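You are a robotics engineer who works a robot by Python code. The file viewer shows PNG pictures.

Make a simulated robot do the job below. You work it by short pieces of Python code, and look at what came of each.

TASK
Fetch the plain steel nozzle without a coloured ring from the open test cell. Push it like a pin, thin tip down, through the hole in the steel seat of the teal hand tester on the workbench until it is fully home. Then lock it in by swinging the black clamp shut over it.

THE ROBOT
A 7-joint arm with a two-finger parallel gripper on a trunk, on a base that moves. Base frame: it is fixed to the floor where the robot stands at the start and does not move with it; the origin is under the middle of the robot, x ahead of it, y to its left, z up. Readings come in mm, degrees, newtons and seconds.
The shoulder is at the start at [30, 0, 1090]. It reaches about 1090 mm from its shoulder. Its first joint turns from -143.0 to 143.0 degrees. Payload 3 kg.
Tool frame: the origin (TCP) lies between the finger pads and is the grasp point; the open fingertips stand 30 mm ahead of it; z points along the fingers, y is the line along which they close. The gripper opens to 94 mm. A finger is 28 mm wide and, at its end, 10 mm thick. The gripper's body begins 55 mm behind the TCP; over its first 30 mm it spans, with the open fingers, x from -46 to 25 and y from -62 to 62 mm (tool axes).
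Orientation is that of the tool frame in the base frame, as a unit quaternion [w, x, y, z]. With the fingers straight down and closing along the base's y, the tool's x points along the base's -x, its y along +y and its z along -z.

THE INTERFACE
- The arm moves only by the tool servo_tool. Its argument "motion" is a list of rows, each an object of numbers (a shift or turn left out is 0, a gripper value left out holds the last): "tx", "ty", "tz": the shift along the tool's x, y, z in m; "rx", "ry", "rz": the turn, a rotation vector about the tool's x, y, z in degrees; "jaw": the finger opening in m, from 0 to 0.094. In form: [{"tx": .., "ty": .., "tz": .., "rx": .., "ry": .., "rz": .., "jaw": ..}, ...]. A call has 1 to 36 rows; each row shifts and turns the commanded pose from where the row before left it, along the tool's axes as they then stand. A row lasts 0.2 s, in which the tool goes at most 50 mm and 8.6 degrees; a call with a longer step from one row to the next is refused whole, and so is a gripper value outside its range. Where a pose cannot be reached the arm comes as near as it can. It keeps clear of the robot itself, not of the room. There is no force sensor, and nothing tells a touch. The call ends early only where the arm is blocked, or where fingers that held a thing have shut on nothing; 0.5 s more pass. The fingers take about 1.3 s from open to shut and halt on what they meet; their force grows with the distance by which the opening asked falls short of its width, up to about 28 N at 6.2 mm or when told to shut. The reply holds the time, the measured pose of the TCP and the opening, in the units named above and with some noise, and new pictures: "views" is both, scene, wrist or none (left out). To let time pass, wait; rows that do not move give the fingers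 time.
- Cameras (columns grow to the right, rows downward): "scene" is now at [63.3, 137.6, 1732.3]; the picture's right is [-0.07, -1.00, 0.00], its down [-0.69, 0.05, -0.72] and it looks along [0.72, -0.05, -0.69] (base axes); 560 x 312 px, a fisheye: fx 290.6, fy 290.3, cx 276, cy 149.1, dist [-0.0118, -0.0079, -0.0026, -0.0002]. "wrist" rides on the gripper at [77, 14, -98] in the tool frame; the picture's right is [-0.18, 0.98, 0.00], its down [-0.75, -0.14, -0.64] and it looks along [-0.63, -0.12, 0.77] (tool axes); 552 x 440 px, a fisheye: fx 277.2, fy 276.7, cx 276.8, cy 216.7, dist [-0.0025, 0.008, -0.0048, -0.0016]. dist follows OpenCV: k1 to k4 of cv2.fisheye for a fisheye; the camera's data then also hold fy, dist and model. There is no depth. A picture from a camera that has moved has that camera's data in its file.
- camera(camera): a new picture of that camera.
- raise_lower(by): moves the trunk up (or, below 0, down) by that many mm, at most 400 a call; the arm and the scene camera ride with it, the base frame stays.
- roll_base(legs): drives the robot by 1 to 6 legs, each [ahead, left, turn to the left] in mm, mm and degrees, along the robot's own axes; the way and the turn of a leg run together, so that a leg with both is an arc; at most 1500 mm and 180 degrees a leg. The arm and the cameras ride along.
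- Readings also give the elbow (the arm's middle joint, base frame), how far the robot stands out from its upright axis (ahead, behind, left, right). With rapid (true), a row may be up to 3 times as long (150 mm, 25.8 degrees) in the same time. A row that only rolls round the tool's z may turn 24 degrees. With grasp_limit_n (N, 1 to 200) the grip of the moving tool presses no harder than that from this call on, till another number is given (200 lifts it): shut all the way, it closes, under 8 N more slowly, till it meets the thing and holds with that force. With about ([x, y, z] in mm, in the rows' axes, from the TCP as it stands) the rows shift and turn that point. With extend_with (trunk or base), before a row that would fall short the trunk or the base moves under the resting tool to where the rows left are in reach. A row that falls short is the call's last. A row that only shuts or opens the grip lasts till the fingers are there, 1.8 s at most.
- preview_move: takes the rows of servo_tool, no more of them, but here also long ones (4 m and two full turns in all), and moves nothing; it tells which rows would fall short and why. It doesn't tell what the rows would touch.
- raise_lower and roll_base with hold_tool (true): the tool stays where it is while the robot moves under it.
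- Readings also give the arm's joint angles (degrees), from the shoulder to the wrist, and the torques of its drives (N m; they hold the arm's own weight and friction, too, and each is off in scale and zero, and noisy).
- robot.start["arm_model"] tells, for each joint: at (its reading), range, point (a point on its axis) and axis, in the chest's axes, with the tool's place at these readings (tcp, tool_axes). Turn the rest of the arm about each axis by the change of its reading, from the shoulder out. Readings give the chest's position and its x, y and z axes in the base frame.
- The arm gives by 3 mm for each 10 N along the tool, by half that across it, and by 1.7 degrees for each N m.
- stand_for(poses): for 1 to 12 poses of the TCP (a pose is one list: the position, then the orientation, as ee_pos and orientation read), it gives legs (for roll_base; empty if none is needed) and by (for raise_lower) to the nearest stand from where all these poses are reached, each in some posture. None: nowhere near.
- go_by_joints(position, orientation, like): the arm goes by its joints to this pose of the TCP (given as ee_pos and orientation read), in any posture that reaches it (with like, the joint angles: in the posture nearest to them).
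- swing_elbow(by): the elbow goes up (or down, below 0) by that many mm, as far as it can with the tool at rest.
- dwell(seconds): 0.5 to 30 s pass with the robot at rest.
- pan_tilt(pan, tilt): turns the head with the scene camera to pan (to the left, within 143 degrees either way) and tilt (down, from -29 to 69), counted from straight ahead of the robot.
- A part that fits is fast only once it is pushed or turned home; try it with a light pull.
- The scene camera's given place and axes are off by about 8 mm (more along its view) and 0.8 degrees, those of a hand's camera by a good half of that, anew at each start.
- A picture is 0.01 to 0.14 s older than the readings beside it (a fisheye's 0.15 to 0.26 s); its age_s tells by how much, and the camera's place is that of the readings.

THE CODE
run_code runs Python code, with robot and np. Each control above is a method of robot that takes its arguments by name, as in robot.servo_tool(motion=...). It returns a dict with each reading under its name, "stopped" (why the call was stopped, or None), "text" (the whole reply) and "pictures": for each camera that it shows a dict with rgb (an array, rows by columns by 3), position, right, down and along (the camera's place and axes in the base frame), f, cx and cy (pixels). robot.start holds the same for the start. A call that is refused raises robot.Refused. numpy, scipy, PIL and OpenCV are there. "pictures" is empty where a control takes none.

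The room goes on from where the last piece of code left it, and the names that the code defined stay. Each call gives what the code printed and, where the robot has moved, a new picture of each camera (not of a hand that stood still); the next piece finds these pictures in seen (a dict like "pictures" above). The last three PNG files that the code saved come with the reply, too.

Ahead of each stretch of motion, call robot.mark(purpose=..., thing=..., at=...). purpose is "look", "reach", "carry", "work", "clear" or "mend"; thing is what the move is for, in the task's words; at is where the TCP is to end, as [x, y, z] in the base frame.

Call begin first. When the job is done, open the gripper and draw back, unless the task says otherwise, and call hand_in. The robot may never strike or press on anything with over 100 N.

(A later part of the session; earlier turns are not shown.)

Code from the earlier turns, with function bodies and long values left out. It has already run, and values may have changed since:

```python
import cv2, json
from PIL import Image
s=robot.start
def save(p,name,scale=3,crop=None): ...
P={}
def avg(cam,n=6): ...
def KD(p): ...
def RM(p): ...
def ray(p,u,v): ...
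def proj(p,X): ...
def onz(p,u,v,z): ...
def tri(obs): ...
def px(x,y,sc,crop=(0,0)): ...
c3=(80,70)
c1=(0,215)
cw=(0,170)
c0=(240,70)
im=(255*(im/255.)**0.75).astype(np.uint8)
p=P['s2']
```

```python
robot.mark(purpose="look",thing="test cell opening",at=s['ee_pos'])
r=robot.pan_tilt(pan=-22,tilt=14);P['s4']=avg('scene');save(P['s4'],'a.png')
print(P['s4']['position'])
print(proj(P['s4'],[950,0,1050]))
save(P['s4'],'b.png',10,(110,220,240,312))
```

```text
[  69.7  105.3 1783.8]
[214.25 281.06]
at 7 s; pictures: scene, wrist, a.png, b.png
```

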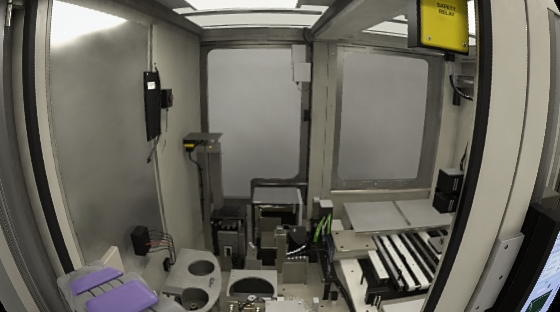

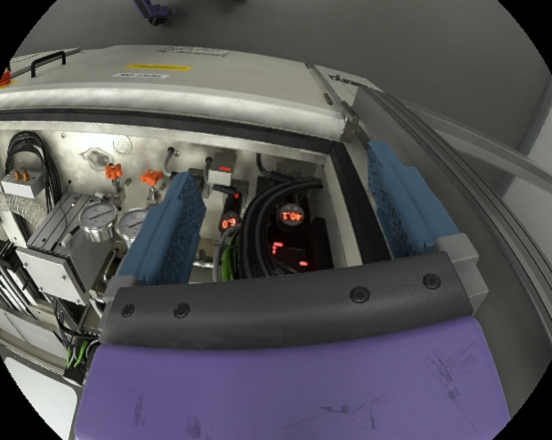

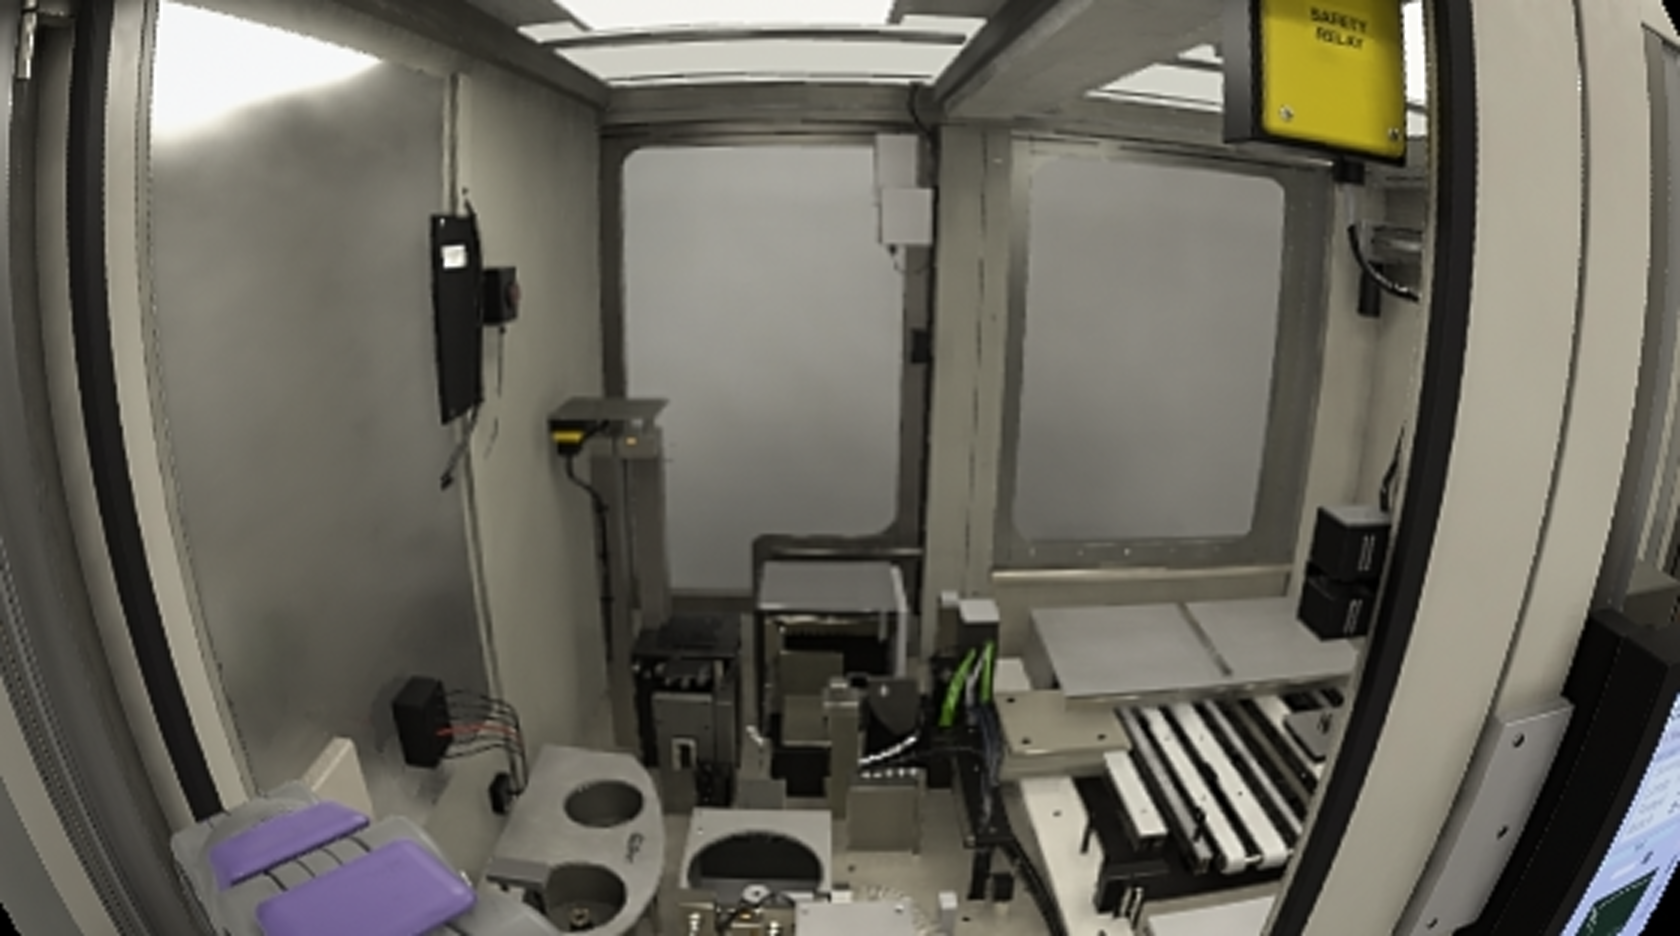

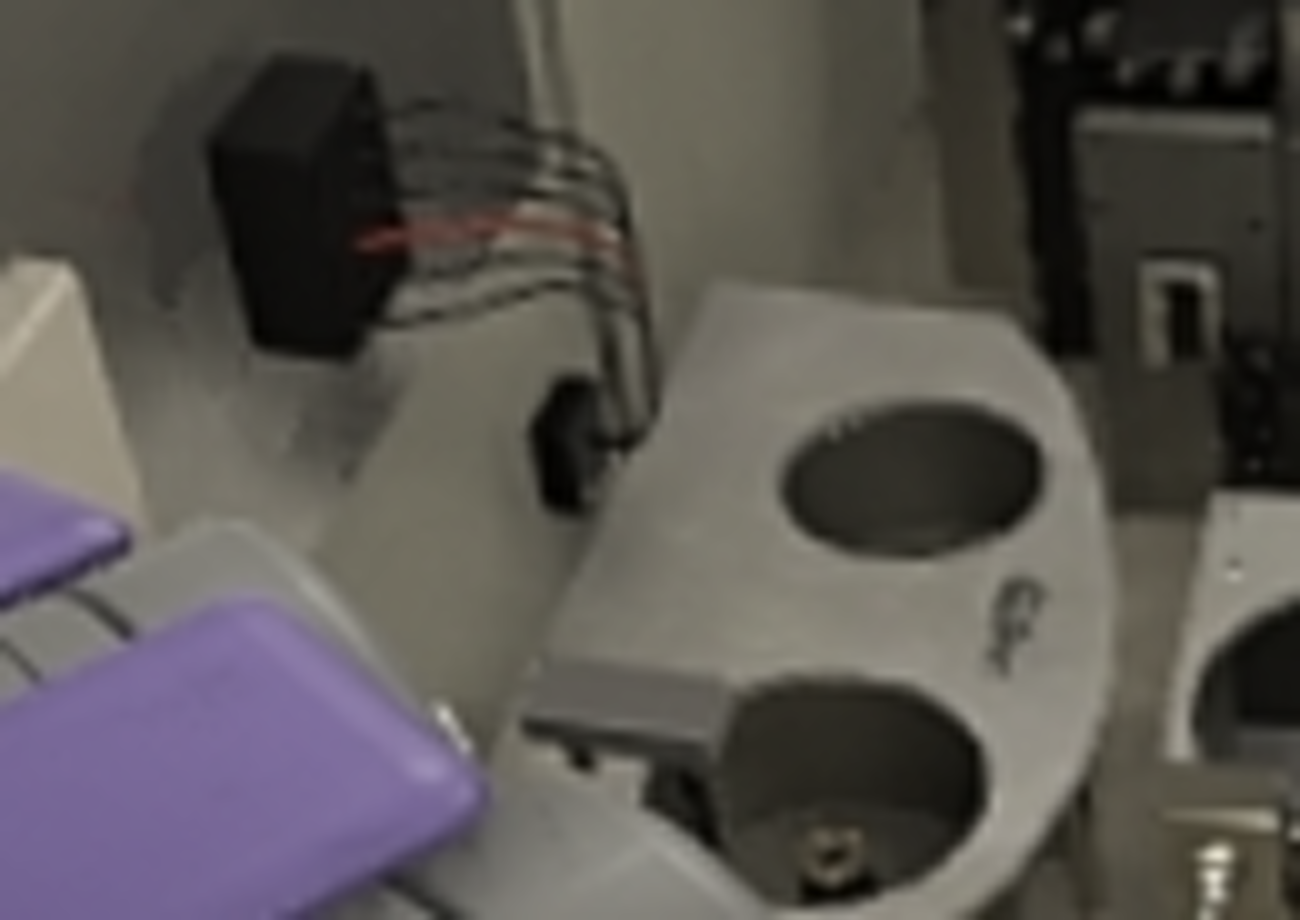

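```python
from scipy.spatial.transform import Rotation as Ro, Slerp
from scipy.optimize import least_squares
def vcam(az,el):
    az,el=np.radians([az,el]);a=np.array([np.cos(az)*np.cos(el),np.sin(az)*np.cos(el),-np.sin(el)]);r=np.array([np.sin(az),-np.cos(az),0]);return np.array([r,np.cross(a,r),a]).T
def rect(p,Rv,f=600,W=900,H=700,interp=cv2.INTER_CUBIC):
    u,v=np.meshgrid(np.arange(W)-W/2,np.arange(H)-H/2);d=np.stack([u/f,v/f,np.ones_like(u)],-1).reshape(-1,3)@Rv.T
    m=proj(p,p['position']+d*1000).reshape(H,W,2).astype(np.float32)
    return cv2.remap(p['rgb'],m[...,0],m[...,1],interp),m
Rv=vcam(-25,33)
R_={k:rect(P[k],Rv) for k in ['s0','s1','s3','s4']}
Image.fromarray(np.vstack([np.hstack([R_['s0'][0],R_['s1'][0]]),np.hstack([R_['s3'][0],R_['s4'][0]])])).save('a.png')
sift=cv2.SIFT_create(contrastThreshold=0.02)
F={k:sift.detectAndCompute(cv2.cvtColor(R_[k][0],cv2.COLOR_RGB2GRAY),None) for k in R_}
def mp(m,pt): return cv2.getRectSubPix(m[...,0],(1,1),pt)[0,0],cv2.getRectSubPix(m[...,1],(1,1),pt)[0,0]
tr={}
for k in ['s0','s1','s3']:
    for a,b in cv2.BFMatcher().knnMatch(F['s4'][1],F[k][1],k=2):
        pa=F['s4'][0][a.queryIdx].pt;pb=F[k][0][a.trainIdx].pt
        if a.distance<0.7*b.distance and np.hypot(pa[0]-pb[0],pa[1]-pb[1])<110:
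            tr.setdefault(a.queryIdx,[('s4',*mp(R_['s4'][1],pa))]).append((k,*mp(R_[k][1],pb)))
T=[t for t in tr.values() if len(t)>=3];print(len(T))
for n,a,b,c,d in [('screw',(1278,492),(1051,438),(1186,921),(203,760)),('screw2',(1229,349),(967,304),(1203,772),(326,952)),('scr3',(995,568),(819,574),(900,855),(510,862)),('scr4',(962,415),(742,431),(934,705),(626,1052))]:
    T.append([('s3',*px(*a,9,c3)),('s1',*px(*b,9,c1)),('s0',*px(*c,9,c0)),('w0',*px(*d,8,cw))])
T.append([('s3',*px(1254,846,9,c3)),('s1',*px(1154,775,9,c1)),('w0',*px(583,280,8,cw))])
T.append([('s3',*px(1353,941,9,c3)),('s1',*px(1286,840,9,c1)),('w0',*px(557,93,8,cw))])
def corr(p,c):
    q=dict(p);M=RM(p);M2=M@Ro.from_rotvec(np.radians(c[:3])).as_matrix();q['position']=p['position']+M@c[3:6];q['right'],q['down'],q['along']=M2.T;return q
def camray(p,u,v): return RM(p).T@ray(p,u,v)
def BA(T,x0=np.zeros(12),sig=0.3):
    D=[[(k,camray(P[k],u,v)) for k,u,v in t] for t in T]
    ks={k for t in T for k,_,_ in t}
    def res(x,ret=False):
        Q={k:corr(P[k],x[:6] if k[0]=='s' else x[6:]) for k in ks};M={k:RM(Q[k]) for k in ks};out=[];Xs=[]
        for t in D:
            A=np.zeros((3,3));b=np.zeros(3)
            for k,c in t:
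                d=M[k]@c;N=np.eye(3)-np.outer(d,d);A+=N;b+=N@Q[k]['position']
            X=np.linalg.solve(A,b)
            A=np.zeros((3,3));b=np.zeros(3)
            for k,c in t:
                d=M[k]@c;N=(np.eye(3)-np.outer(d,d))/np.sum((X-Q[k]['position'])**2);A+=N;b+=N@Q[k]['position']
            X=np.linalg.solve(A,b);Xs.append(X)
            for k,c in t:
                e=M[k].T@(X-Q[k]['position']);out+=list((e/np.linalg.norm(e)-c)*285/sig)
        if ret: return np.array(Xs),np.array(out)*sig
        o=np.array(out);o=np.sign(o)*np.sqrt(2*2*(np.sqrt(1+o*o/2)-1))
        return np.r_[o,x/np.array([.5,.5,.5,5,5,8,.3,.3,.3,3,3,4])]
    sol=least_squares(res,x0)
    Xs,e=res(sol.x,True);print('rms',e.std(),'sd',np.sqrt(np.diag(np.linalg.inv(sol.jac.T@sol.jac))))
    return sol.x,Xs,e
CAL,Xs,e=BA(T);print(CAL);print(Xs[-6:]);print(e[-66:])
```

```text
71
rms 0.8239912636572381 sd [0.04 0.04 0.02 0.89 0.89 1.08 0.23 0.29 0.23 2.33 2.17 3.78]
[-1.1   0.21 -0.48 10.17 -5.74  0.21 -0.19 -0.07 -0.09 -1.12  0.84  0.51]
[[ 626.25 -227.37 1051.66]
 [ 700.8  -256.63 1052.  ]
 [ 666.24 -129.   1051.14]
 [ 742.43 -158.8  1050.97]
 [ 616.41 -181.12  886.08]
 [ 578.02 -197.68  843.8 ]]
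[-0.09  0.   -0.02 -0.15 -0.32  0.05 -0.04  0.41 -0.02  0.01  0.03  0.
  0.16  0.1   0.05 -0.03 -0.14  0.03 -0.21 -0.14  0.08 -0.03 -0.06 -0.01
 -0.1  -0.09 -0.04 -0.4  -0.25 -0.19  0.24  0.34 -0.07 -0.01 -0.14  0.03
 -0.01  0.32  0.04 -0.02 -0.32  0.14 -0.08  0.1   0.02  0.02  0.1  -0.02
 -0.16  0.09 -0.04  0.13 -0.06  0.12 -0.01  0.04 -0.    0.07  0.26 -0.01
 -0.06 -0.1   0.04 -0.01  0.1   0.01]
at 7 s; pictures: a.png
```

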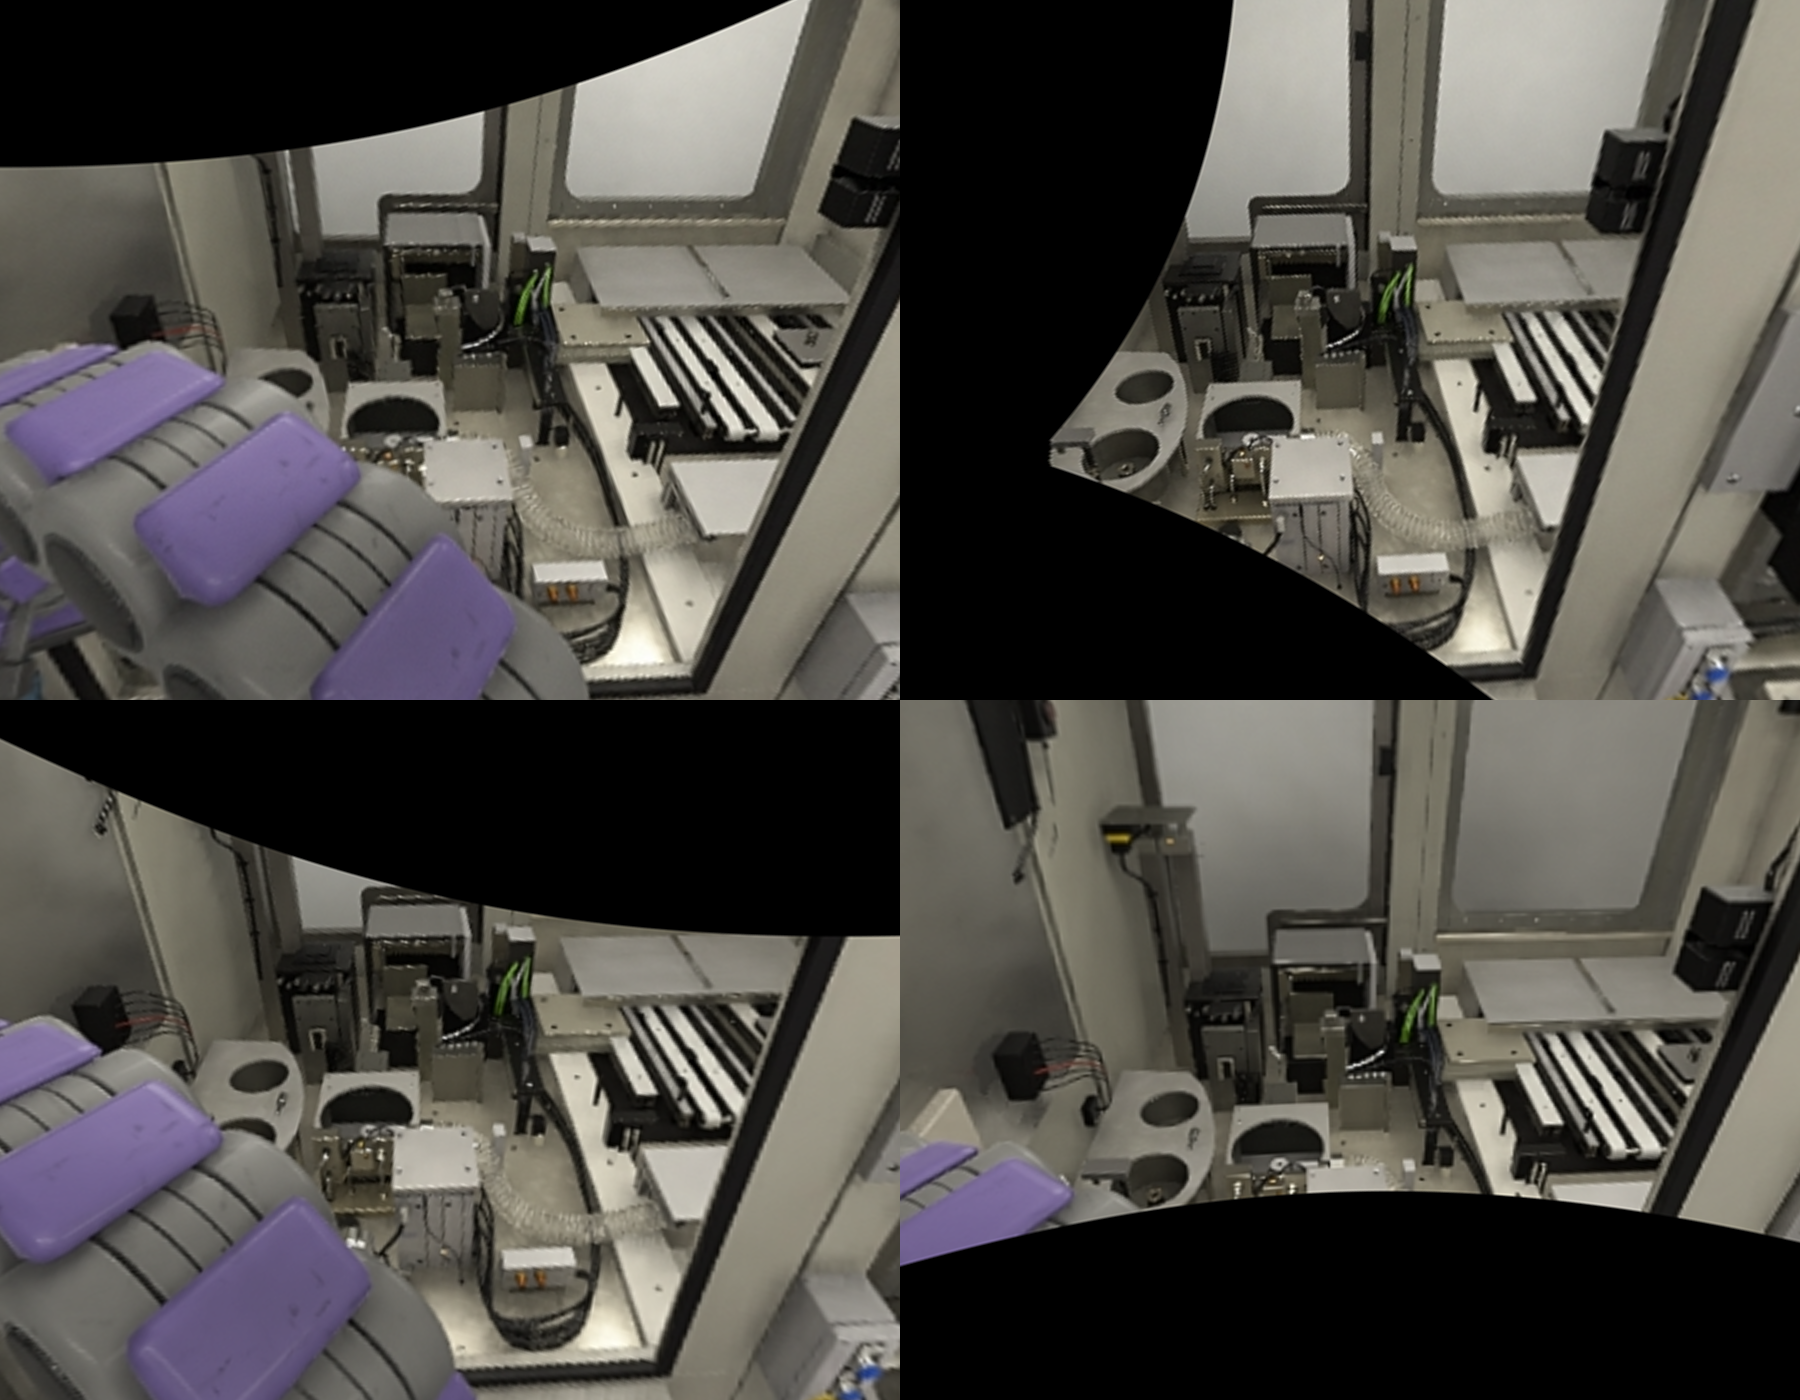

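```python
def C(k): return corr(P[k],CAL[:6] if k[0]=='s' else CAL[6:])
c4=(110,220)
for n,a,b,c in [('noz',(450,388),(280,487),(1015,615)),('corner',(385,152),(160,235),(1003,317)),('hole',(343,312),(163,413),(913,478))]:
    print(n,tri([(C('s3'),*px(*a,9,c3)),(C('s1'),*px(*b,9,c1)),(C('s4'),*px(*c,10,c4))]))
print('block',tri([(C('s1'),*px(97,667,9,c1)),(C('s4'),*px(735,685,10,c4))]))
print('blackbox',tri([(C('s3'),*px(178,296,3)),(C('s4'),*px(362,245,10,c4)),(C('s0'),*px(703,215,3))]))
for z in (1010,1030):
  print('ends',onz(C('s3'),*px(452,352,9,c3),z),onz(C('s3'),*px(447,452,9,c3),z),onz(C('s4'),*px(1027,575,10,c4),z),onz(C('s4'),*px(990,675,10,c4),z))
print('LL',tri([(C('s0'),*px(578,645,3)),(C('w0'),*px(838,362,2.5))]))
print('LR',tri([(C('s0'),*px(1270,822,3)),(C('s3'),*px(962,562,3)),(C('s1'),*px(692,885,3))]))
print('kbd',tri([(C('s3'),*px(1203,695,3)),(C('s1'),*px(980,908,3))]),tri([(C('s3'),*px(1513,513,3)),(C('s1'),*px(1208,610,3)),(C('s2'),*px(316,647,3))]))
print('estop',tri([(C('s3'),*px(1146,578,3)),(C('s1'),*px(872,832,3)),(C('s0'),*px(1415,921,3))]))
print('mon',tri([(C('s3'),*px(1280,398,3)),(C('s1'),*px(900,645,3))]))
def quat(R): q=Ro.from_matrix(R).as_quat();return [q[3],q[0],q[1],q[2]]
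def rot(q): return Ro.from_quat([q[1],q[2],q[3],q[0]]).as_matrix()
def Rg(az,tilt=0):
    # tool x (horizontal) at azimuth az; tilt>0: fingers lean towards -x of that
    a=np.radians(az);x=np.array([np.cos(a),np.sin(a),0]);z=np.array([0,0,-1.]);R=np.array([x,np.cross(z,x),z]).T
    return R@Ro.from_euler('y',-tilt,degrees=True).as_matrix()
for az in (-25,155):
  for t in (0,15,30,45):
    tt=t if az<0 else -t
    print(az,t,Rg(az,tt)[:,2],robot.stand_for(poses=[[940,-10,1040]+quat(Rg(az,tt))])['text'])
```

```text
noz (array([ 951.8 ,   -3.31, 1022.8 ]), [array([-0.1,  0.5]), array([-0.2, -0.3]), array([ 0.3, -0. ])])
corner (array([1245.25,  -49.16,  961.97]), [array([-0. ,  0.1]), array([-0., -0.]), array([ 0.1, -0. ])])
hole (array([1099.3 ,   16.64,  985.23]), [array([-0.2,  0.2]), array([-0., -0.]), array([ 0.3, -0.1])])
block (array([ 777.43,  109.77, 1162.03]), [array([ 0. , -0.4]), array([-0.2,  0.3])])
blackbox (array([ 895.3 ,  200.89, 1270.13]), [array([-0.9,  0.7]), array([ 1.3, -0.2]), array([-0.2,  0. ])])
ends [ 993.36  -15.79 1010.  ] [ 932.64   10.07 1010.  ] [ 990.31  -13.67 1010.  ] [ 933.08   13.15 1010.  ]
ends [ 966.53  -13.19 1030.  ] [ 907.51   11.95 1030.  ] [ 966.63  -10.87 1030.  ] [ 910.86   15.26 1030.  ]
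LL (array([584.97, 363.33, 921.59]), [array([-0.2,  0.2]), array([-0.3,  0.5])])
LR (array([ 302.36, -373.38,  900.72]), [array([0.1, 0.8]), array([-0.7,  0.3]), array([-0.3, -0.9])])
kbd (array([  -4.25, -497.07,  821.83]), [array([0.2, 0.5]), array([-0.4, -0.4])]) (array([ -240.96, -1043.08,   906.29]), [array([-0.1,  0.6]), array([-0.3,  0.3]), array([-0.4, -0.7])])
estop (array([ 132.3 , -480.25,  954.33]), [array([-0.1, -0.1]), array([-0.4, -0.6]), array([-0.3,  0.8])])
mon (array([  88.31, -344.35, 1377.71]), [array([-0.1, -0.3]), array([0.2, 0.2])])
-25 0 [ 0.  0. -1.] legs: None
by: None
-25 15 [-0.23  0.11 -0.97] legs: None
by: None
-25 30 [-0.45  0.21 -0.87] legs: None
by: None
-25 45 [-0.64  0.3  -0.71] legs: None
by: None
155 0 [ 0.  0. -1.] legs: None
by: None
155 15 [-0.23  0.11 -0.97] legs: None
by: None
155 30 [-0.45  0.21 -0.87] legs: None
by: None
155 45 [-0.64  0.3  -0.71] legs: None
by: None
at 7 s; pictures: scene, wrist
```

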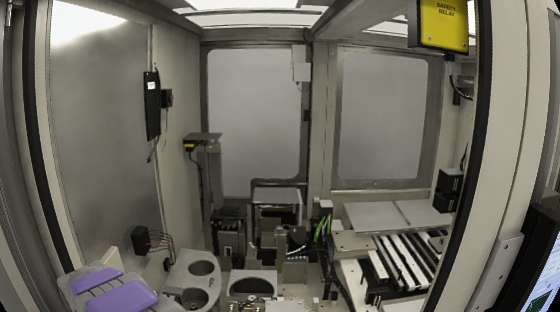

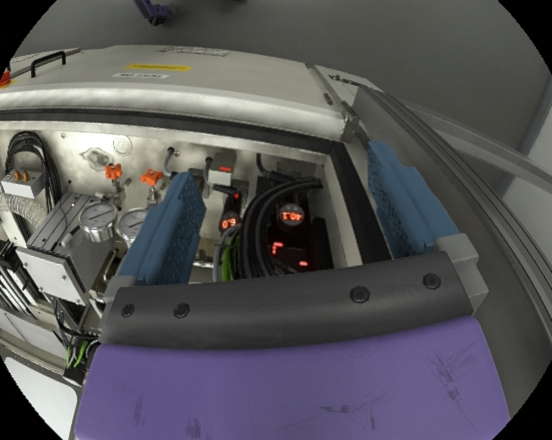

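```python
last=r
def cur(): return np.array(last['ee_pos']),rot(last['orientation'])
def row(p0,R0,p1,R1,jaw=None):
    t=R0.T@(np.array(p1)-p0)/1000;w=Ro.from_matrix(R0.T@R1).as_rotvec(degrees=True)
    d=dict(tx=t[0],ty=t[1],tz=t[2],rx=w[0],ry=w[1],rz=w[2]);d={k:float(v) for k,v in d.items()}
    if jaw is not None:d['jaw']=float(jaw)/1000
    return d
for az in (-25,155):
  for t in (-15,-30,-45,-60):
    tt=t if az<0 else -t
    print(az,t,Rg(az,tt)[:,2],robot.stand_for(poses=[[960,-10,1030]+quat(Rg(az,tt))])['text'].replace('\n',' '))
for x in (750,800,850,900):
    print(x,robot.stand_for(poses=[[x,-10,1030]+quat(Rg(155,0))])['text'].replace('\n',' '))
p0,R0=cur()
print(robot.preview_move(motion=[row(p0,R0,[960,-10,1030],Rg(155))])['text'])
print(robot.preview_move(motion=[row(p0,R0,[760,-10,1030],Rg(155))])['text'])
```

```text
-25 -15 [ 0.23 -0.11 -0.97] legs: [[150.0, 75.0, 0.0], [0.0, 0.0, -15.0]] by: 100.0
-25 -30 [ 0.45 -0.21 -0.87] legs: [[150.0, 150.0, 0.0]] by: 0.0
-25 -45 [ 0.64 -0.3  -0.71] legs: [[150.0, 150.0, 0.0]] by: 0.0
-25 -60 [ 0.78 -0.37 -0.5 ] legs: [[75.0, 0.0, 0.0]] by: 0.0
155 -15 [ 0.23 -0.11 -0.97] legs: [[150.0, 75.0, 0.0], [0.0, 0.0, -15.0]] by: 100.0
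155 -30 [ 0.45 -0.21 -0.87] legs: [[150.0, 150.0, 0.0]] by: 0.0
155 -45 [ 0.64 -0.3  -0.71] legs: [[150.0, 150.0, 0.0]] by: 0.0
155 -60 [ 0.78 -0.37 -0.5 ] legs: [[75.0, 0.0, 0.0]] by: 0.0
750 legs: [[75.0, 0.0, 0.0]] by: 0.0
800 legs: [[75.0, 0.0, 0.0]] by: 0.0
850 legs: [[150.0, 150.0, 0.0]] by: 0.0
900 legs: [[150.0, 75.0, 0.0], [0.0, 0.0, -15.0]] by: 100.0
would fall short: row 1 (row 1: the arm can't take that pose from this posture; short by 272.0 mm and 11.0 degrees; no clear posture reaches the last pose from here; it does with the base 200.0 mm ahead and 0.0 to the left; with extend_with the robot looks for a place from which the rows are in reach)
every row is in reach
at 7 s; pictures: scene, wrist
```

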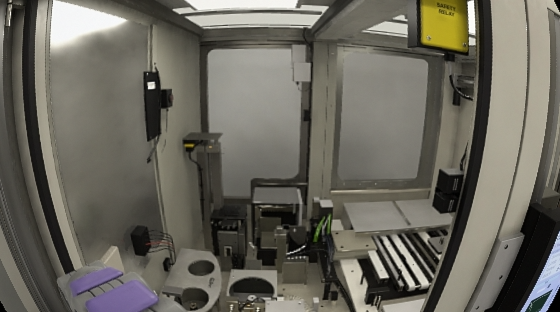

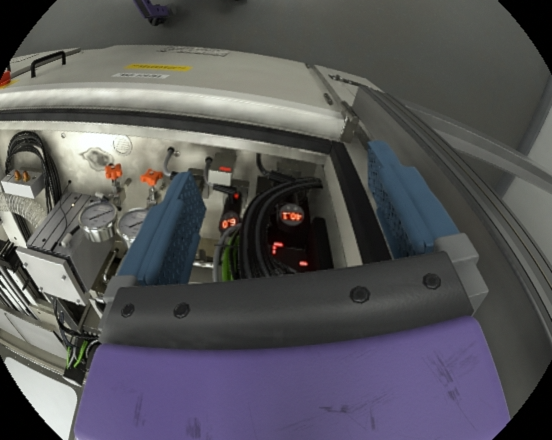

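```python
def Rx(a):return Ro.from_euler('x',a,degrees=True).as_matrix()
def Ry(a):return Ro.from_euler('y',a,degrees=True).as_matrix()
def Rz(a):return Ro.from_euler('z',a,degrees=True).as_matrix()
def fk(q,base=(0,0,0),zc=1173.8,pts=False):
    R=Rz(base[2]);p=np.array([base[0],base[1],zc+2.])+R@[32,0,0];R=R@Rz(-q[0]);L=[p.copy()]
    def go(l):
        nonlocal p;p=p+R[:,2]*l;L.append(p.copy())
    for _ in range(3):R=R@Ry(q[1]);go(68)
    for _ in range(2):R=R@Rx(q[2]);go(68)
    for _ in range(4):R=R@Ry(q[3]);go(68)
    R=R@Rz(q[4]);go(62)
    for l in (68,68,60):R=R@Ry(q[5]);go(l)
    R=R@Rz(q[6]);go(135)
    return (p,R,np.array(L)) if pts else (p,R)
print(fk(s['arm_model']['at'],s['robot x, y, heading']))
RG=np.array(s['arm_model']['range'])
def ik(p,R,q0,base=(0,0,0),zc=1173.8):
    def f(q):
        a,B=fk(q,base,zc);return np.r_[a-p,5*Ro.from_matrix(B.T@R).as_rotvec(degrees=True),0.002*(q-q0),0.02*q[2]]
    so=least_squares(f,np.clip(q0,RG[:,0]+.1,RG[:,1]-.1),bounds=(RG[:,0],RG[:,1]));return so.x,np.linalg.norm(so.fun[:6])
from scipy.interpolate import CubicSpline, PchipInterpolator
from scipy.spatial.transform import RotationSpline
def plan(wps,v=40,w=7.5,jaw=None,start=None,ease=True,jaw0=None):
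    p0,R0=start if start else cur()
    ps=[p0]+[np.array(a,float) for a,_ in wps];Rs=[R0]+[b for _,b in wps]
    cost=lambda a,A,b,B:max(np.linalg.norm(a-b)/v,np.degrees(Ro.from_matrix(A.T@B).magnitude())/w,1e-4)
    t=np.r_[0,np.cumsum([cost(ps[i],Rs[i],ps[i+1],Rs[i+1]) for i in range(len(wps))])]
    fp=PchipInterpolator(t,np.array(ps));fr=Slerp(t,Ro.from_matrix(np.array(Rs)))
    tt=np.linspace(0,t[-1],300);pp=fp(tt);RR=fr(tt).as_matrix()
    c=np.r_[0,np.cumsum([cost(pp[i],RR[i],pp[i+1],RR[i+1]) for i in range(299)])]
    n=max(1,int(np.ceil(c[-1])))
    wt=np.r_[.5,np.ones(n-1),.5] if ease and n>1 else np.ones(n)
    u=np.clip(np.interp(np.r_[0,np.cumsum(wt)]/wt.sum()*c[-1],c,tt),0,t[-1])
    pp=fp(u);RR=fr(u).as_matrix();N=len(wt)
    j0=last['opening'] if jaw0 is None else jaw0
    rows=[row(pp[i],RR[i],pp[i+1],RR[i+1],jaw) for i in range(N)]
    return rows,pp,RR
def show(r):
    for k in ['stopped','time_s','ee_pos','orientation','opening','joint angles','joint torques','robot x, y, heading','stands out','chest position']: print(k,r.get(k))
def run(rows,**kw):
    global last
    for i in range(0,len(rows),36):
        last=robot.servo_tool(motion=rows[i:i+36],**kw)
        if last['stopped']:break
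    show(last)
def nt(n,t,z): return Rz(-21.5)@np.array([n,t,z],float)
rows,pp,RR=plan([(nt(350,390,1215),Rg(195,0)),(nt(430,290,1270),Rg(260,0)),(nt(560,260,1280),Rg(-24,-22))])
print(len(rows));q=np.array(last['joint angles'])
for a,B in zip(pp,RR):
    q,e=ik(a,B,q);print(a,q.round(0),round(e,1),fk(q,pts=True)[2][:,2].max().round())
print(robot.preview_move(motion=rows)['text'])
toNT=lambda X:Rz(21.5)@X
print('wheel',onz(C('w0'),*px(392,55,2.5),30))
for u,v in [(925,770),(1000,738),(1185,665)]:print('cab',toNT(onz(C('s3'),*px(u,v,3),0)),toNT(onz(C('s3'),*px(u,v,3),120)))
for u,v in [(400,110),(600,125),(765,158)]:print('cabw',toNT(onz(C('w0'),*px(u,v,2.5),0)),toNT(onz(C('w0'),*px(u,v,2.5),120)))
for u,v in [(545,705),(470,670),(140,505)]:print('door',toNT(onz(C('s0'),*px(u,v,3),900)))
```

```text
(array([ 480.21,  297.51, 1182.77]), array([[-1., -0.,  0.],
       [-0.,  1.,  0.],
       [-0.,  0., -1.]]))
23
[ 482.7  300.4 1180.9] [-34.  12.   0.  19.  -0.  23.  34.] 0.0 1533.0
[ 478.39  283.76 1189.65] [-32.  11.   0.  20.  -0.  23.  29.] 0.0 1542.0
[ 470.56  250.99 1206.8 ] [-30.   9.   0.  21.  -0.  23.  19.] 0.0 1558.0
[ 468.68  227.19 1218.53] [-28.   8.   0.  21.  -0.  23.  10.] 0.0 1568.0
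[ 469.9   208.24 1227.8 ] [-26.   8.   0.  22.  -0.  24.   1.] 0.0 1575.0
[ 472.36  191.23 1236.31] [-24.   7.   0.  22.  -0.  24.  -9.] 0.0 1580.0
[ 475.88  175.96 1244.04] [-22.   7.   0.  21.  -0.  24. -18.] 0.0 1584.0
[ 480.26  162.2  1250.9 ] [-20.   7.   0.  21.  -0.  25. -27.] 0.0 1587.0
[ 485.32  149.75 1256.87] [-18.   7.   0.  21.  -0.  25. -35.] 0.0 1589.0
[ 490.87  138.39 1261.86] [-17.   7.   0.  21.  -0.  26. -44.] 0.0 1591.0
[ 496.72  127.91 1265.85] [-15.   7.   0.  20.  -0.  26. -53.] 0.0 1592.0
[ 502.67  118.1  1268.75] [-14.   7.   0.  20.  -0.  26. -61.] 0.0 1592.0
[ 508.64  108.75 1270.61] [-13.   7.   0.  20.  -1.  26. -69.] 0.0 1591.0
[ 515.32   99.65 1272.16] [-13.   7.   0.  20.  -3.  26. -76.] 0.0 1591.0
[ 522.91   90.83 1273.6 ] [-13.   8.   0.  19.  -5.  26. -82.] 0.0 1591.0
[ 531.34   82.36 1274.92] [-13.   8.   0.  19.  -7.  25. -89.] 0.0 1591.0
[ 540.56   74.31 1276.11] [-13.   8.   0.  19.  -8.  25. -96.] 0.0 1590.0
[ 550.53   66.74 1277.17] [ -12.    8.    0.   19.  -10.   24. -102.] 0.0 1589.0
[ 561.19   59.72 1278.07] [ -12.    8.    0.   19.  -11.   24. -109.] 0.0 1587.0
[ 572.49   53.31 1278.81] [ -11.    8.    0.   19.  -12.   23. -116.] 0.0 1586.0
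[ 584.37   47.58 1279.38] [ -11.    8.    0.   19.  -13.   22. -123.] 0.0 1584.0
[ 596.8    42.6  1279.77] [ -10.    8.    0.   19.  -14.   21. -131.] 0.0 1582.0
[ 609.7    38.43 1279.97] [ -10.    8.    0.   19.  -14.   20. -138.] 0.0 1579.0
[ 616.32   36.67 1280.  ] [  -9.    9.    0.   19.  -14.   20. -142.] 0.0 1578.0
every row is in reach
wheel [ 250.15 -194.58   30.  ]
cab [ 439.49 -308.83    0.  ] [ 409.06 -281.53  120.  ]
cab [ 444.99 -483.98    0.  ] [ 414.18 -444.52  120.  ]
cab [ 426.5  -961.82    0.  ] [ 396.97 -889.14  120.  ]
cabw [411.71 -76.75   0.  ] [397.83 -28.1  120.  ]
cabw [410.31 299.41   0.  ] [396.57 312.75 120.  ]
cabw [417.35 596.8    0.  ] [402.94 582.23 120.  ]
door [337.37 562.52 900.  ]
door [343.04 669.88 900.  ]
door [ 348.77 1399.69  900.  ]
at 7 s; pictures: scene, wrist
```

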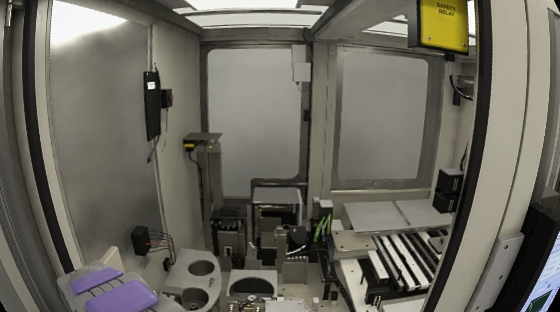

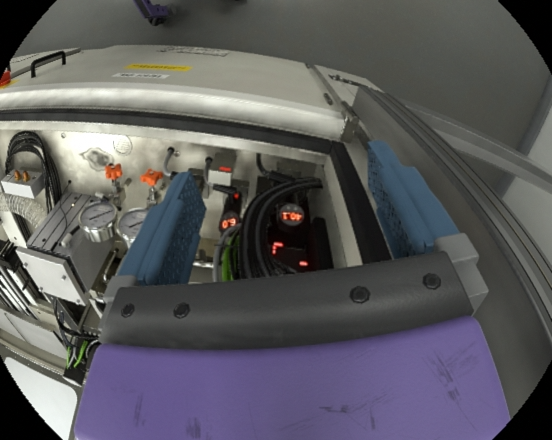

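```python
tgt=nt(560,260,1280)
rows,pp,RR=plan([(nt(350,390,1215),Rg(195,0)),(nt(430,290,1270),Rg(260,0)),(tgt,Rg(-24,-22))],jaw=50)
robot.mark(purpose="reach",thing="plain steel nozzle",at=tgt.tolist())
run(rows)
P['s5']=avg('scene');P['w1']=avg('wrist');save(P['s5'],'a.png');save(P['w1'],'b.png',2.5)
```

```text
stopped None
time_s 12.2
ee_pos [617.9, 34.8, 1282.0]
orientation [0.04, 0.96, -0.206, 0.187]
opening 50.0
joint angles [-31.1, 7.3, 17.4, 17.9, -48.7, 22.7, -131.0]
joint torques [-2.08, -11.79, -8.37, -5.37, -0.29, -0.48, -0.21]
robot x, y, heading [-2.2, 0.2, -0.0]
stands out [663.0, 265.0, 235.0, 235.0]
chest position [2.6, 1.2, 1174.9]
at 12 s; pictures: scene, wrist, a.png, b.png
```

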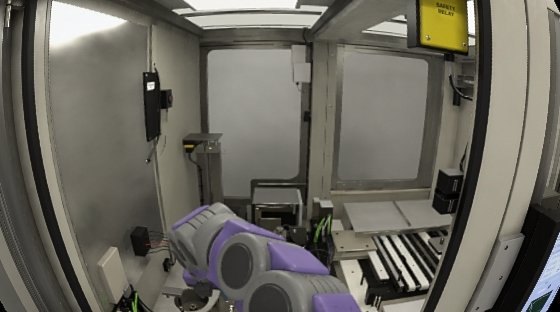

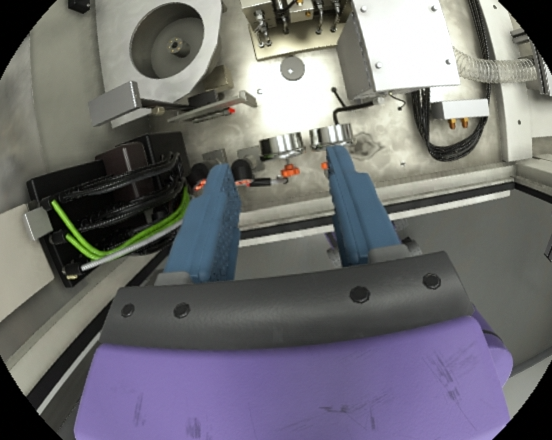

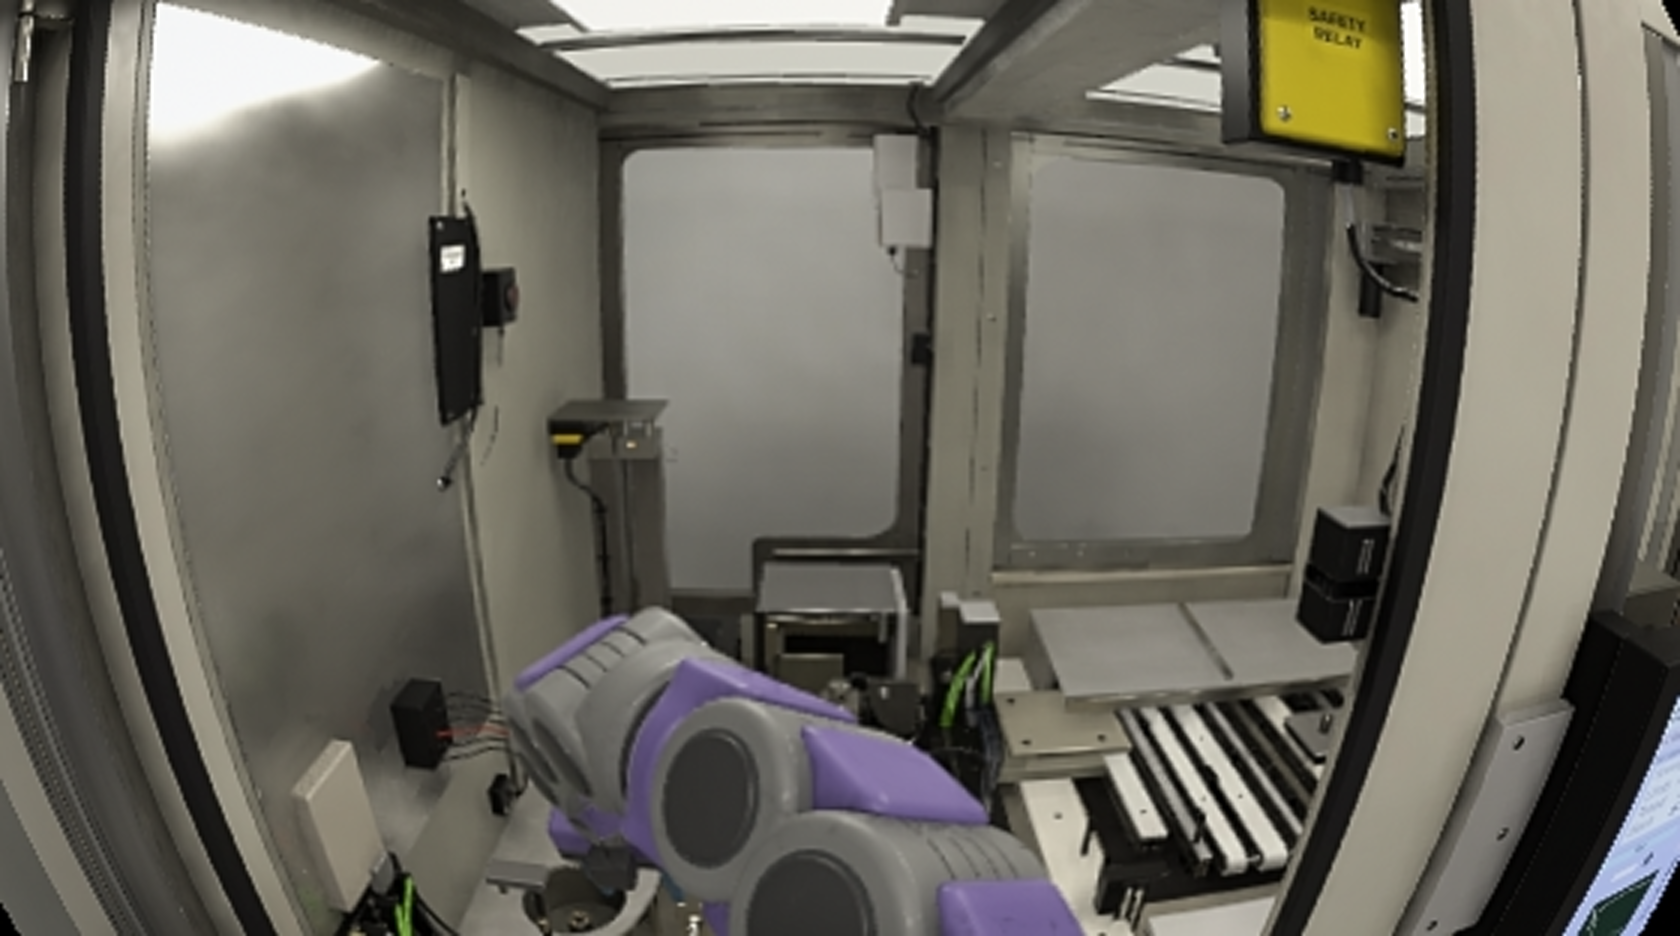

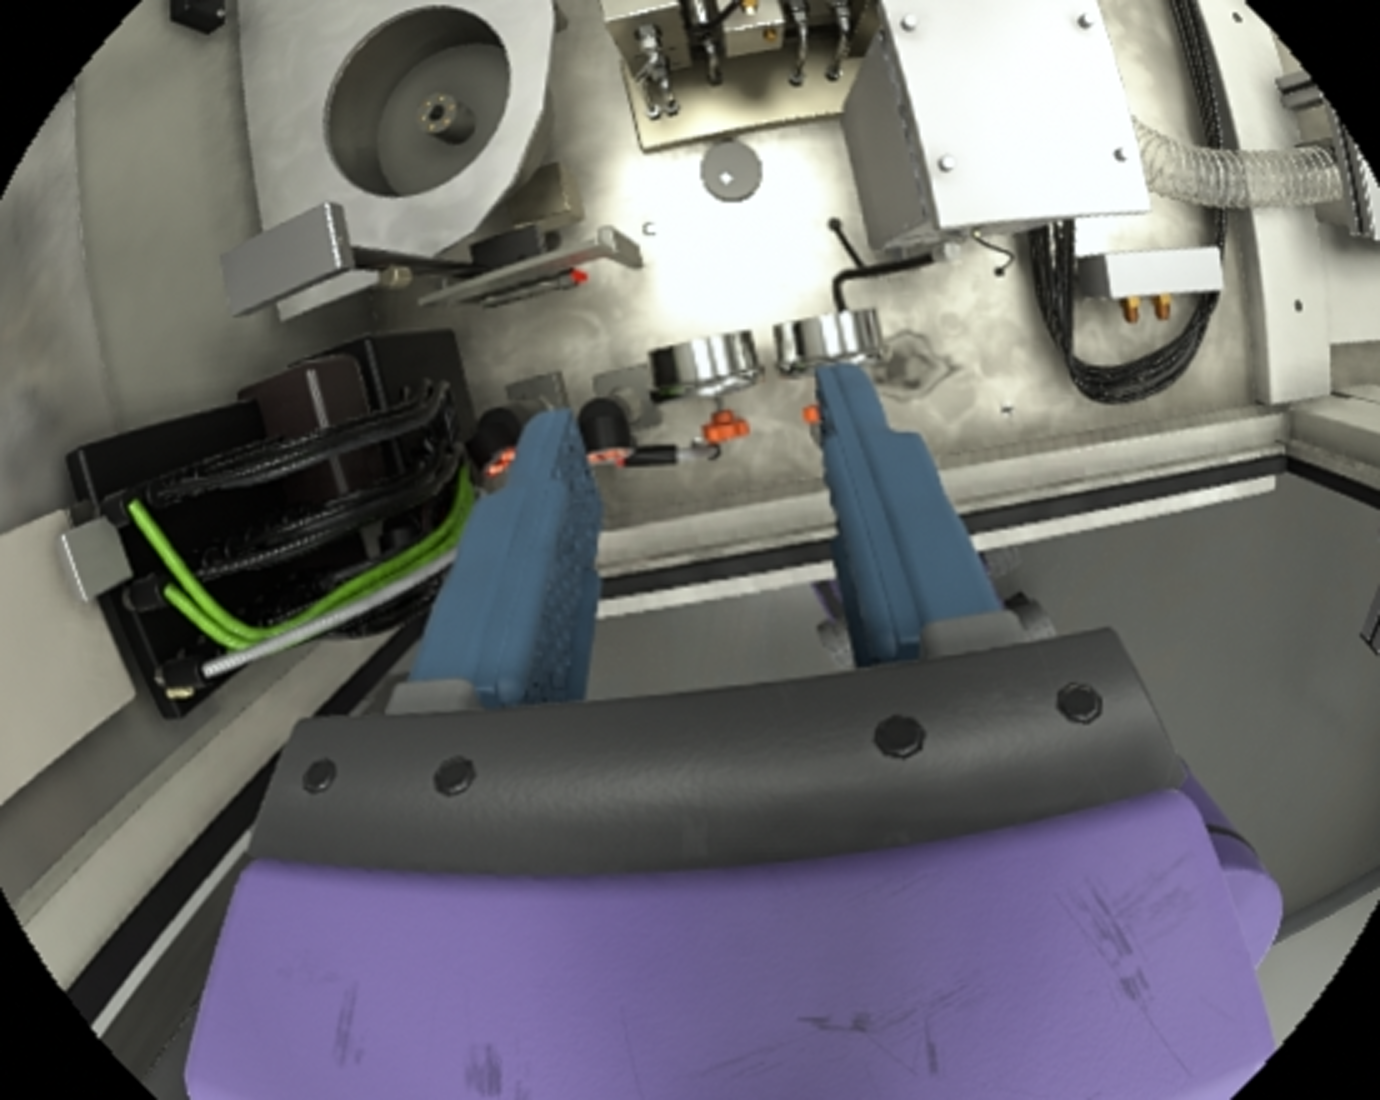

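```python
T[-6].append(('w1',*px(1120,153,2.5)));T[-5].append(('w1',*px(1085,20,2.5)));T[-4].append(('w1',*px(946,162,2.5)));T[-3].append(('w1',*px(909,21,2.5)));T[-1].append(('w1',*px(999,272,2.5)))
T.append([('s1',*px(287,775,9,c1)),('s4',*px(832,853,10,c4)),('w1',*px(436,113,2.5))])
CAL,Xs,e=BA(T,CAL);print(CAL);print(Xs[-7:]);print(e[-90:])
def circfit(obs,x0):
    def f(x):
        return np.array([ (np.linalg.norm(onz(p,u,v,x[2])[:2]-x[:2])-x[3])/np.linalg.norm(x[:3]-p['position'])*280 for p,u,v in obs])
    so=least_squares(f,x0);return so.x,so.fun
obs=[(C('w1'),*px(x,y,2.5)) for x,y in [(323,125),(335,75),(375,28),(440,5),(492,28),(511,80),(492,140),(450,180),(395,198),(345,176)]]
obs+=[(C('s1'),*px(x,y,9,c1)) for x,y in [(133,715),(175,632),(260,594),(325,625),(350,700),(322,790),(270,842)]]
obs+=[(C('s4'),*px(x,y,10,c4)) for x,y in [(840,674),(760,688),(940,705),(987,780),(960,850),(900,895)]]
x,e=circfit(obs,[900,80,1000,60]);print(x,e);zp=x[2]
for k,a,b,sc,c in [('s3',(452,352),(447,452),9,c3),('s4',(1027,575),(990,675),10,c4)]:
    A=onz(C(k),*px(*a,sc,c),zp+14);B=onz(C(k),*px(*b,sc,c),zp+5);print(A,B,toNT(A),toNT(B))
print('block',toNT(tri([(C('s1'),*px(97,667,9,c1)),(C('s4'),*px(735,685,10,c4)),(C('w1'),*px(326,202,2.5))])[0]))
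print('LR',toNT(tri([(C('s0'),*px(1270,822,3)),(C('s3'),*px(962,562,3)),(C('w1'),*px(1287,462,2.5))])[0]))
print('sill end',tri([(C('s3'),*px(972,597,3)),(C('w1'),*px(1276,492,2.5))]),toNT(tri([(C('s3'),*px(972,597,3)),(C('w1'),*px(1276,492,2.5))])[0]))
for u,v in [(600,617),(830,583),(990,546),(1276,492)]: print(toNT(onz(C('w1'),*px(u,v,2.5),890)))
print('handle',toNT(tri([(C('s3'),*px(915,670,3)),(C('w0'),*px(82,192,2.5))])[0]),toNT(tri([(C('s3'),*px(905,712,3)),(C('w0'),*px(160,159,2.5))])[0]),toNT(tri([(C('s3'),*px(917,730,3)),(C('w0'),*px(157,131,2.5))])[0]))
```

```text
rms 0.8136894679708528 sd [0.04 0.04 0.01 0.85 0.82 0.79 0.13 0.13 0.16 1.13 1.67 1.26]
[-1.1   0.2  -0.48  9.97 -5.25 -0.91 -0.08 -0.07 -0.17 -1.34  0.64 -4.98]
[[ 622.11 -224.19 1056.12]
 [ 696.65 -254.09 1056.34]
 [ 661.41 -126.34 1055.93]
 [ 736.8  -156.3  1055.9 ]
 [ 611.62 -178.15  892.11]
 [ 572.86 -194.26  850.9 ]
 [ 881.64   89.98  975.25]]
[-0.15  0.05 -0.02 -0.15 -0.29  0.04 -0.22  0.35  0.05  0.17 -0.    0.22
  0.24  0.05 -0.16  0.23 -0.    0.05  0.02 -0.28  0.13 -0.22 -0.28  0.08
  0.05 -0.03  0.07  0.01  0.1   0.1  -0.14 -0.02 -0.04 -0.38 -0.2  -0.2
  0.07  0.31 -0.03 -0.01 -0.16  0.03  0.08 -0.04 -0.06  0.07  0.35  0.07
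  0.07 -0.32  0.22 -0.11  0.1   0.03 -0.22  0.03 -0.21 -0.25 -0.06  0.04
 -0.14  0.17 -0.04  0.2  -0.01  0.13 -0.01  0.14  0.    0.08  0.38 -0.02
  0.02 -0.02  0.03 -0.13  0.17 -0.1  -0.12 -0.08  0.02 -0.17  0.04 -0.26
  0.05  0.03 -0.    0.1  -0.05  0.01]
[ 882.76   90.3  1011.35   65.44] [ 0.39  0.22 -0.02  0.36 -0.1   0.1   0.34 -0.1   0.29 -0.46 -0.5   0.27
  0.1  -0.32 -0.37 -0.42 -0.31 -0.06 -0.71 -0.31 -0.33 -0.05  0.51]
[ 972.8   -12.7  1025.35] [ 924.65   11.77 1016.35] [ 909.77  344.72 1025.35] [ 856.    349.84 1016.35]
[ 970.69  -10.66 1025.35] [ 924.6    14.66 1016.35] [ 907.06  345.84 1025.35] [ 854.89  352.5  1016.35]
block [ 688.63  391.39 1156.6 ]
LR [ 415.74 -234.35  905.6 ]
sill end (array([ 267.23, -358.93,  885.1 ]), [array([ 0., -0.]), array([-0.,  0.])]) [ 380.19 -236.01  885.1 ]
[388.78 406.53 890.  ]
[383.51 215.92 890.  ]
[388.92  80.19 890.  ]
[ 382.26 -231.63  890.  ]
handle [ 393.36 -191.69  696.66] [ 391.98 -190.76  552.54] [ 357.46 -195.2   552.69]
at 12 s; pictures: none, as the robot has not moved
```

```python
print(fk(last['joint angles'],last['robot x, y, heading'])[0])
for nb in (110,120):
  b=nt(nb,275,0);b[2]=-21.5
  for zc in (1100,1140,1174,1220,1260,1300,1350):
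    o=[]
    for lean in (0,3,6,10):
        R=Rg(-27.5,-lean);g=nt(900,346,1021)-R[:,2]*21
        q,e=ik(g,R,np.array([-5,28,0,2,0,27,-168.]),b,zc);o.append(round(e,1))
    print(nb,zc,o,q)
p0,R0=cur()
for x in (760,770,780,790):
    print(x,robot.preview_move(motion=[row(p0,R0,[x-2,0,1042],Rg(-12))])['text'])
print(nt(118,275,0))
```

```text
[ 614.41   33.72 1284.06]
110 1100 [np.float64(31.6), np.float64(21.3), np.float64(11.1), np.float64(0.0)] [  -6.18   27.41   -0.02   -1.86   -2.11   31.81 -168.15]
110 1140 [np.float64(26.8), np.float64(16.5), np.float64(6.3), np.float64(0.0)] [  -6.17   27.12   -0.02    0.62   -2.1    28.79 -167.84]
110 1174 [np.float64(24.1), np.float64(13.8), np.float64(3.5), np.float64(0.0)] [  -6.16   27.52   -0.02    1.66   -2.12   27.01 -167.65]
110 1220 [np.float64(22.3), np.float64(12.1), np.float64(1.8), np.float64(0.0)] [  -6.16   28.57   -0.02    2.21   -2.17   25.23 -167.46]
110 1260 [np.float64(22.6), np.float64(12.4), np.float64(2.3), np.float64(0.0)] [  -6.16   29.87   -0.01    2.04   -2.2    24.16 -167.34]
110 1300 [np.float64(24.7), np.float64(14.6), np.float64(4.5), np.float64(0.0)] [  -6.16   31.55   -0.01    1.2    -2.22   23.58 -167.27]
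110 1350 [np.float64(29.8), np.float64(19.8), np.float64(9.9), np.float64(0.0)] [  -6.17   34.58   -0.     -1.39   -2.21   24.01 -167.33]
120 1100 [np.float64(24.2), np.float64(13.9), np.float64(3.6), np.float64(0.0)] [  -6.25   25.3    -0.03    1.65   -2.11   29.25 -167.8 ]
120 1140 [np.float64(19.3), np.float64(9.0), np.float64(0.0), np.float64(0.0)] [  -6.24   25.57   -0.02    3.21   -2.13   26.9  -167.55]
120 1174 [np.float64(16.5), np.float64(6.2), np.float64(0.0), np.float64(0.0)] [  -6.24   26.13   -0.02    3.98   -2.17   25.31 -167.37]
120 1220 [np.float64(14.7), np.float64(4.4), np.float64(0.0), np.float64(0.0)] [  -6.23   27.26   -0.02    4.42   -2.23   23.59 -167.18]
120 1260 [np.float64(15.0), np.float64(4.8), np.float64(0.0), np.float64(0.0)] [  -6.23   28.54   -0.01    4.29   -2.29   22.48 -167.04]
120 1300 [np.float64(17.1), np.float64(6.9), np.float64(0.0), np.float64(0.0)] [  -6.24   30.12   -0.01    3.66   -2.33   21.74 -166.95]
120 1350 [np.float64(22.1), np.float64(12.1), np.float64(2.2), np.float64(0.0)] [  -6.25   32.61   -0.      1.98   -2.34   21.49 -166.92]
760 every row is in reach
770 would fall short: row 1 (row 1: the arm can't take that pose from this posture; short by 7.0 mm and 1.0 degrees; no clear posture reaches the last pose from here; it does with the base 100.0 mm ahead and 0.0 to the left; it does with the tool turned by [15.0, -3.0, 0.0] degrees about the base axes; with extend_with the robot looks for a place from which the rows are in reach)
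780 would fall short: row 1 (row 1: the arm can't take that pose from this posture; short by 20.0 mm and 2.0 degrees; no clear posture reaches the last pose from here; it does with the base 100.0 mm ahead and 0.0 to the left; it does with the tool turned by [8.0, -13.0, 0.0] degrees about the base axes; with extend_with the robot looks for a place from which the rows are in reach)
790 would fall short: row 1 (row 1: the arm can't take that pose from this posture; short by 32.0 mm and 3.0 degrees; no clear posture reaches the last pose from here; it does with the base 100.0 mm ahead and 0.0 to the left; it does with the tool turned by [8.0, -13.0, 0.0] degrees about the base axes; with extend_with the robot looks for a place from which the rows are in reach)
[210.58 212.62   0.  ]
at 12 s; pictures: scene, wrist
```

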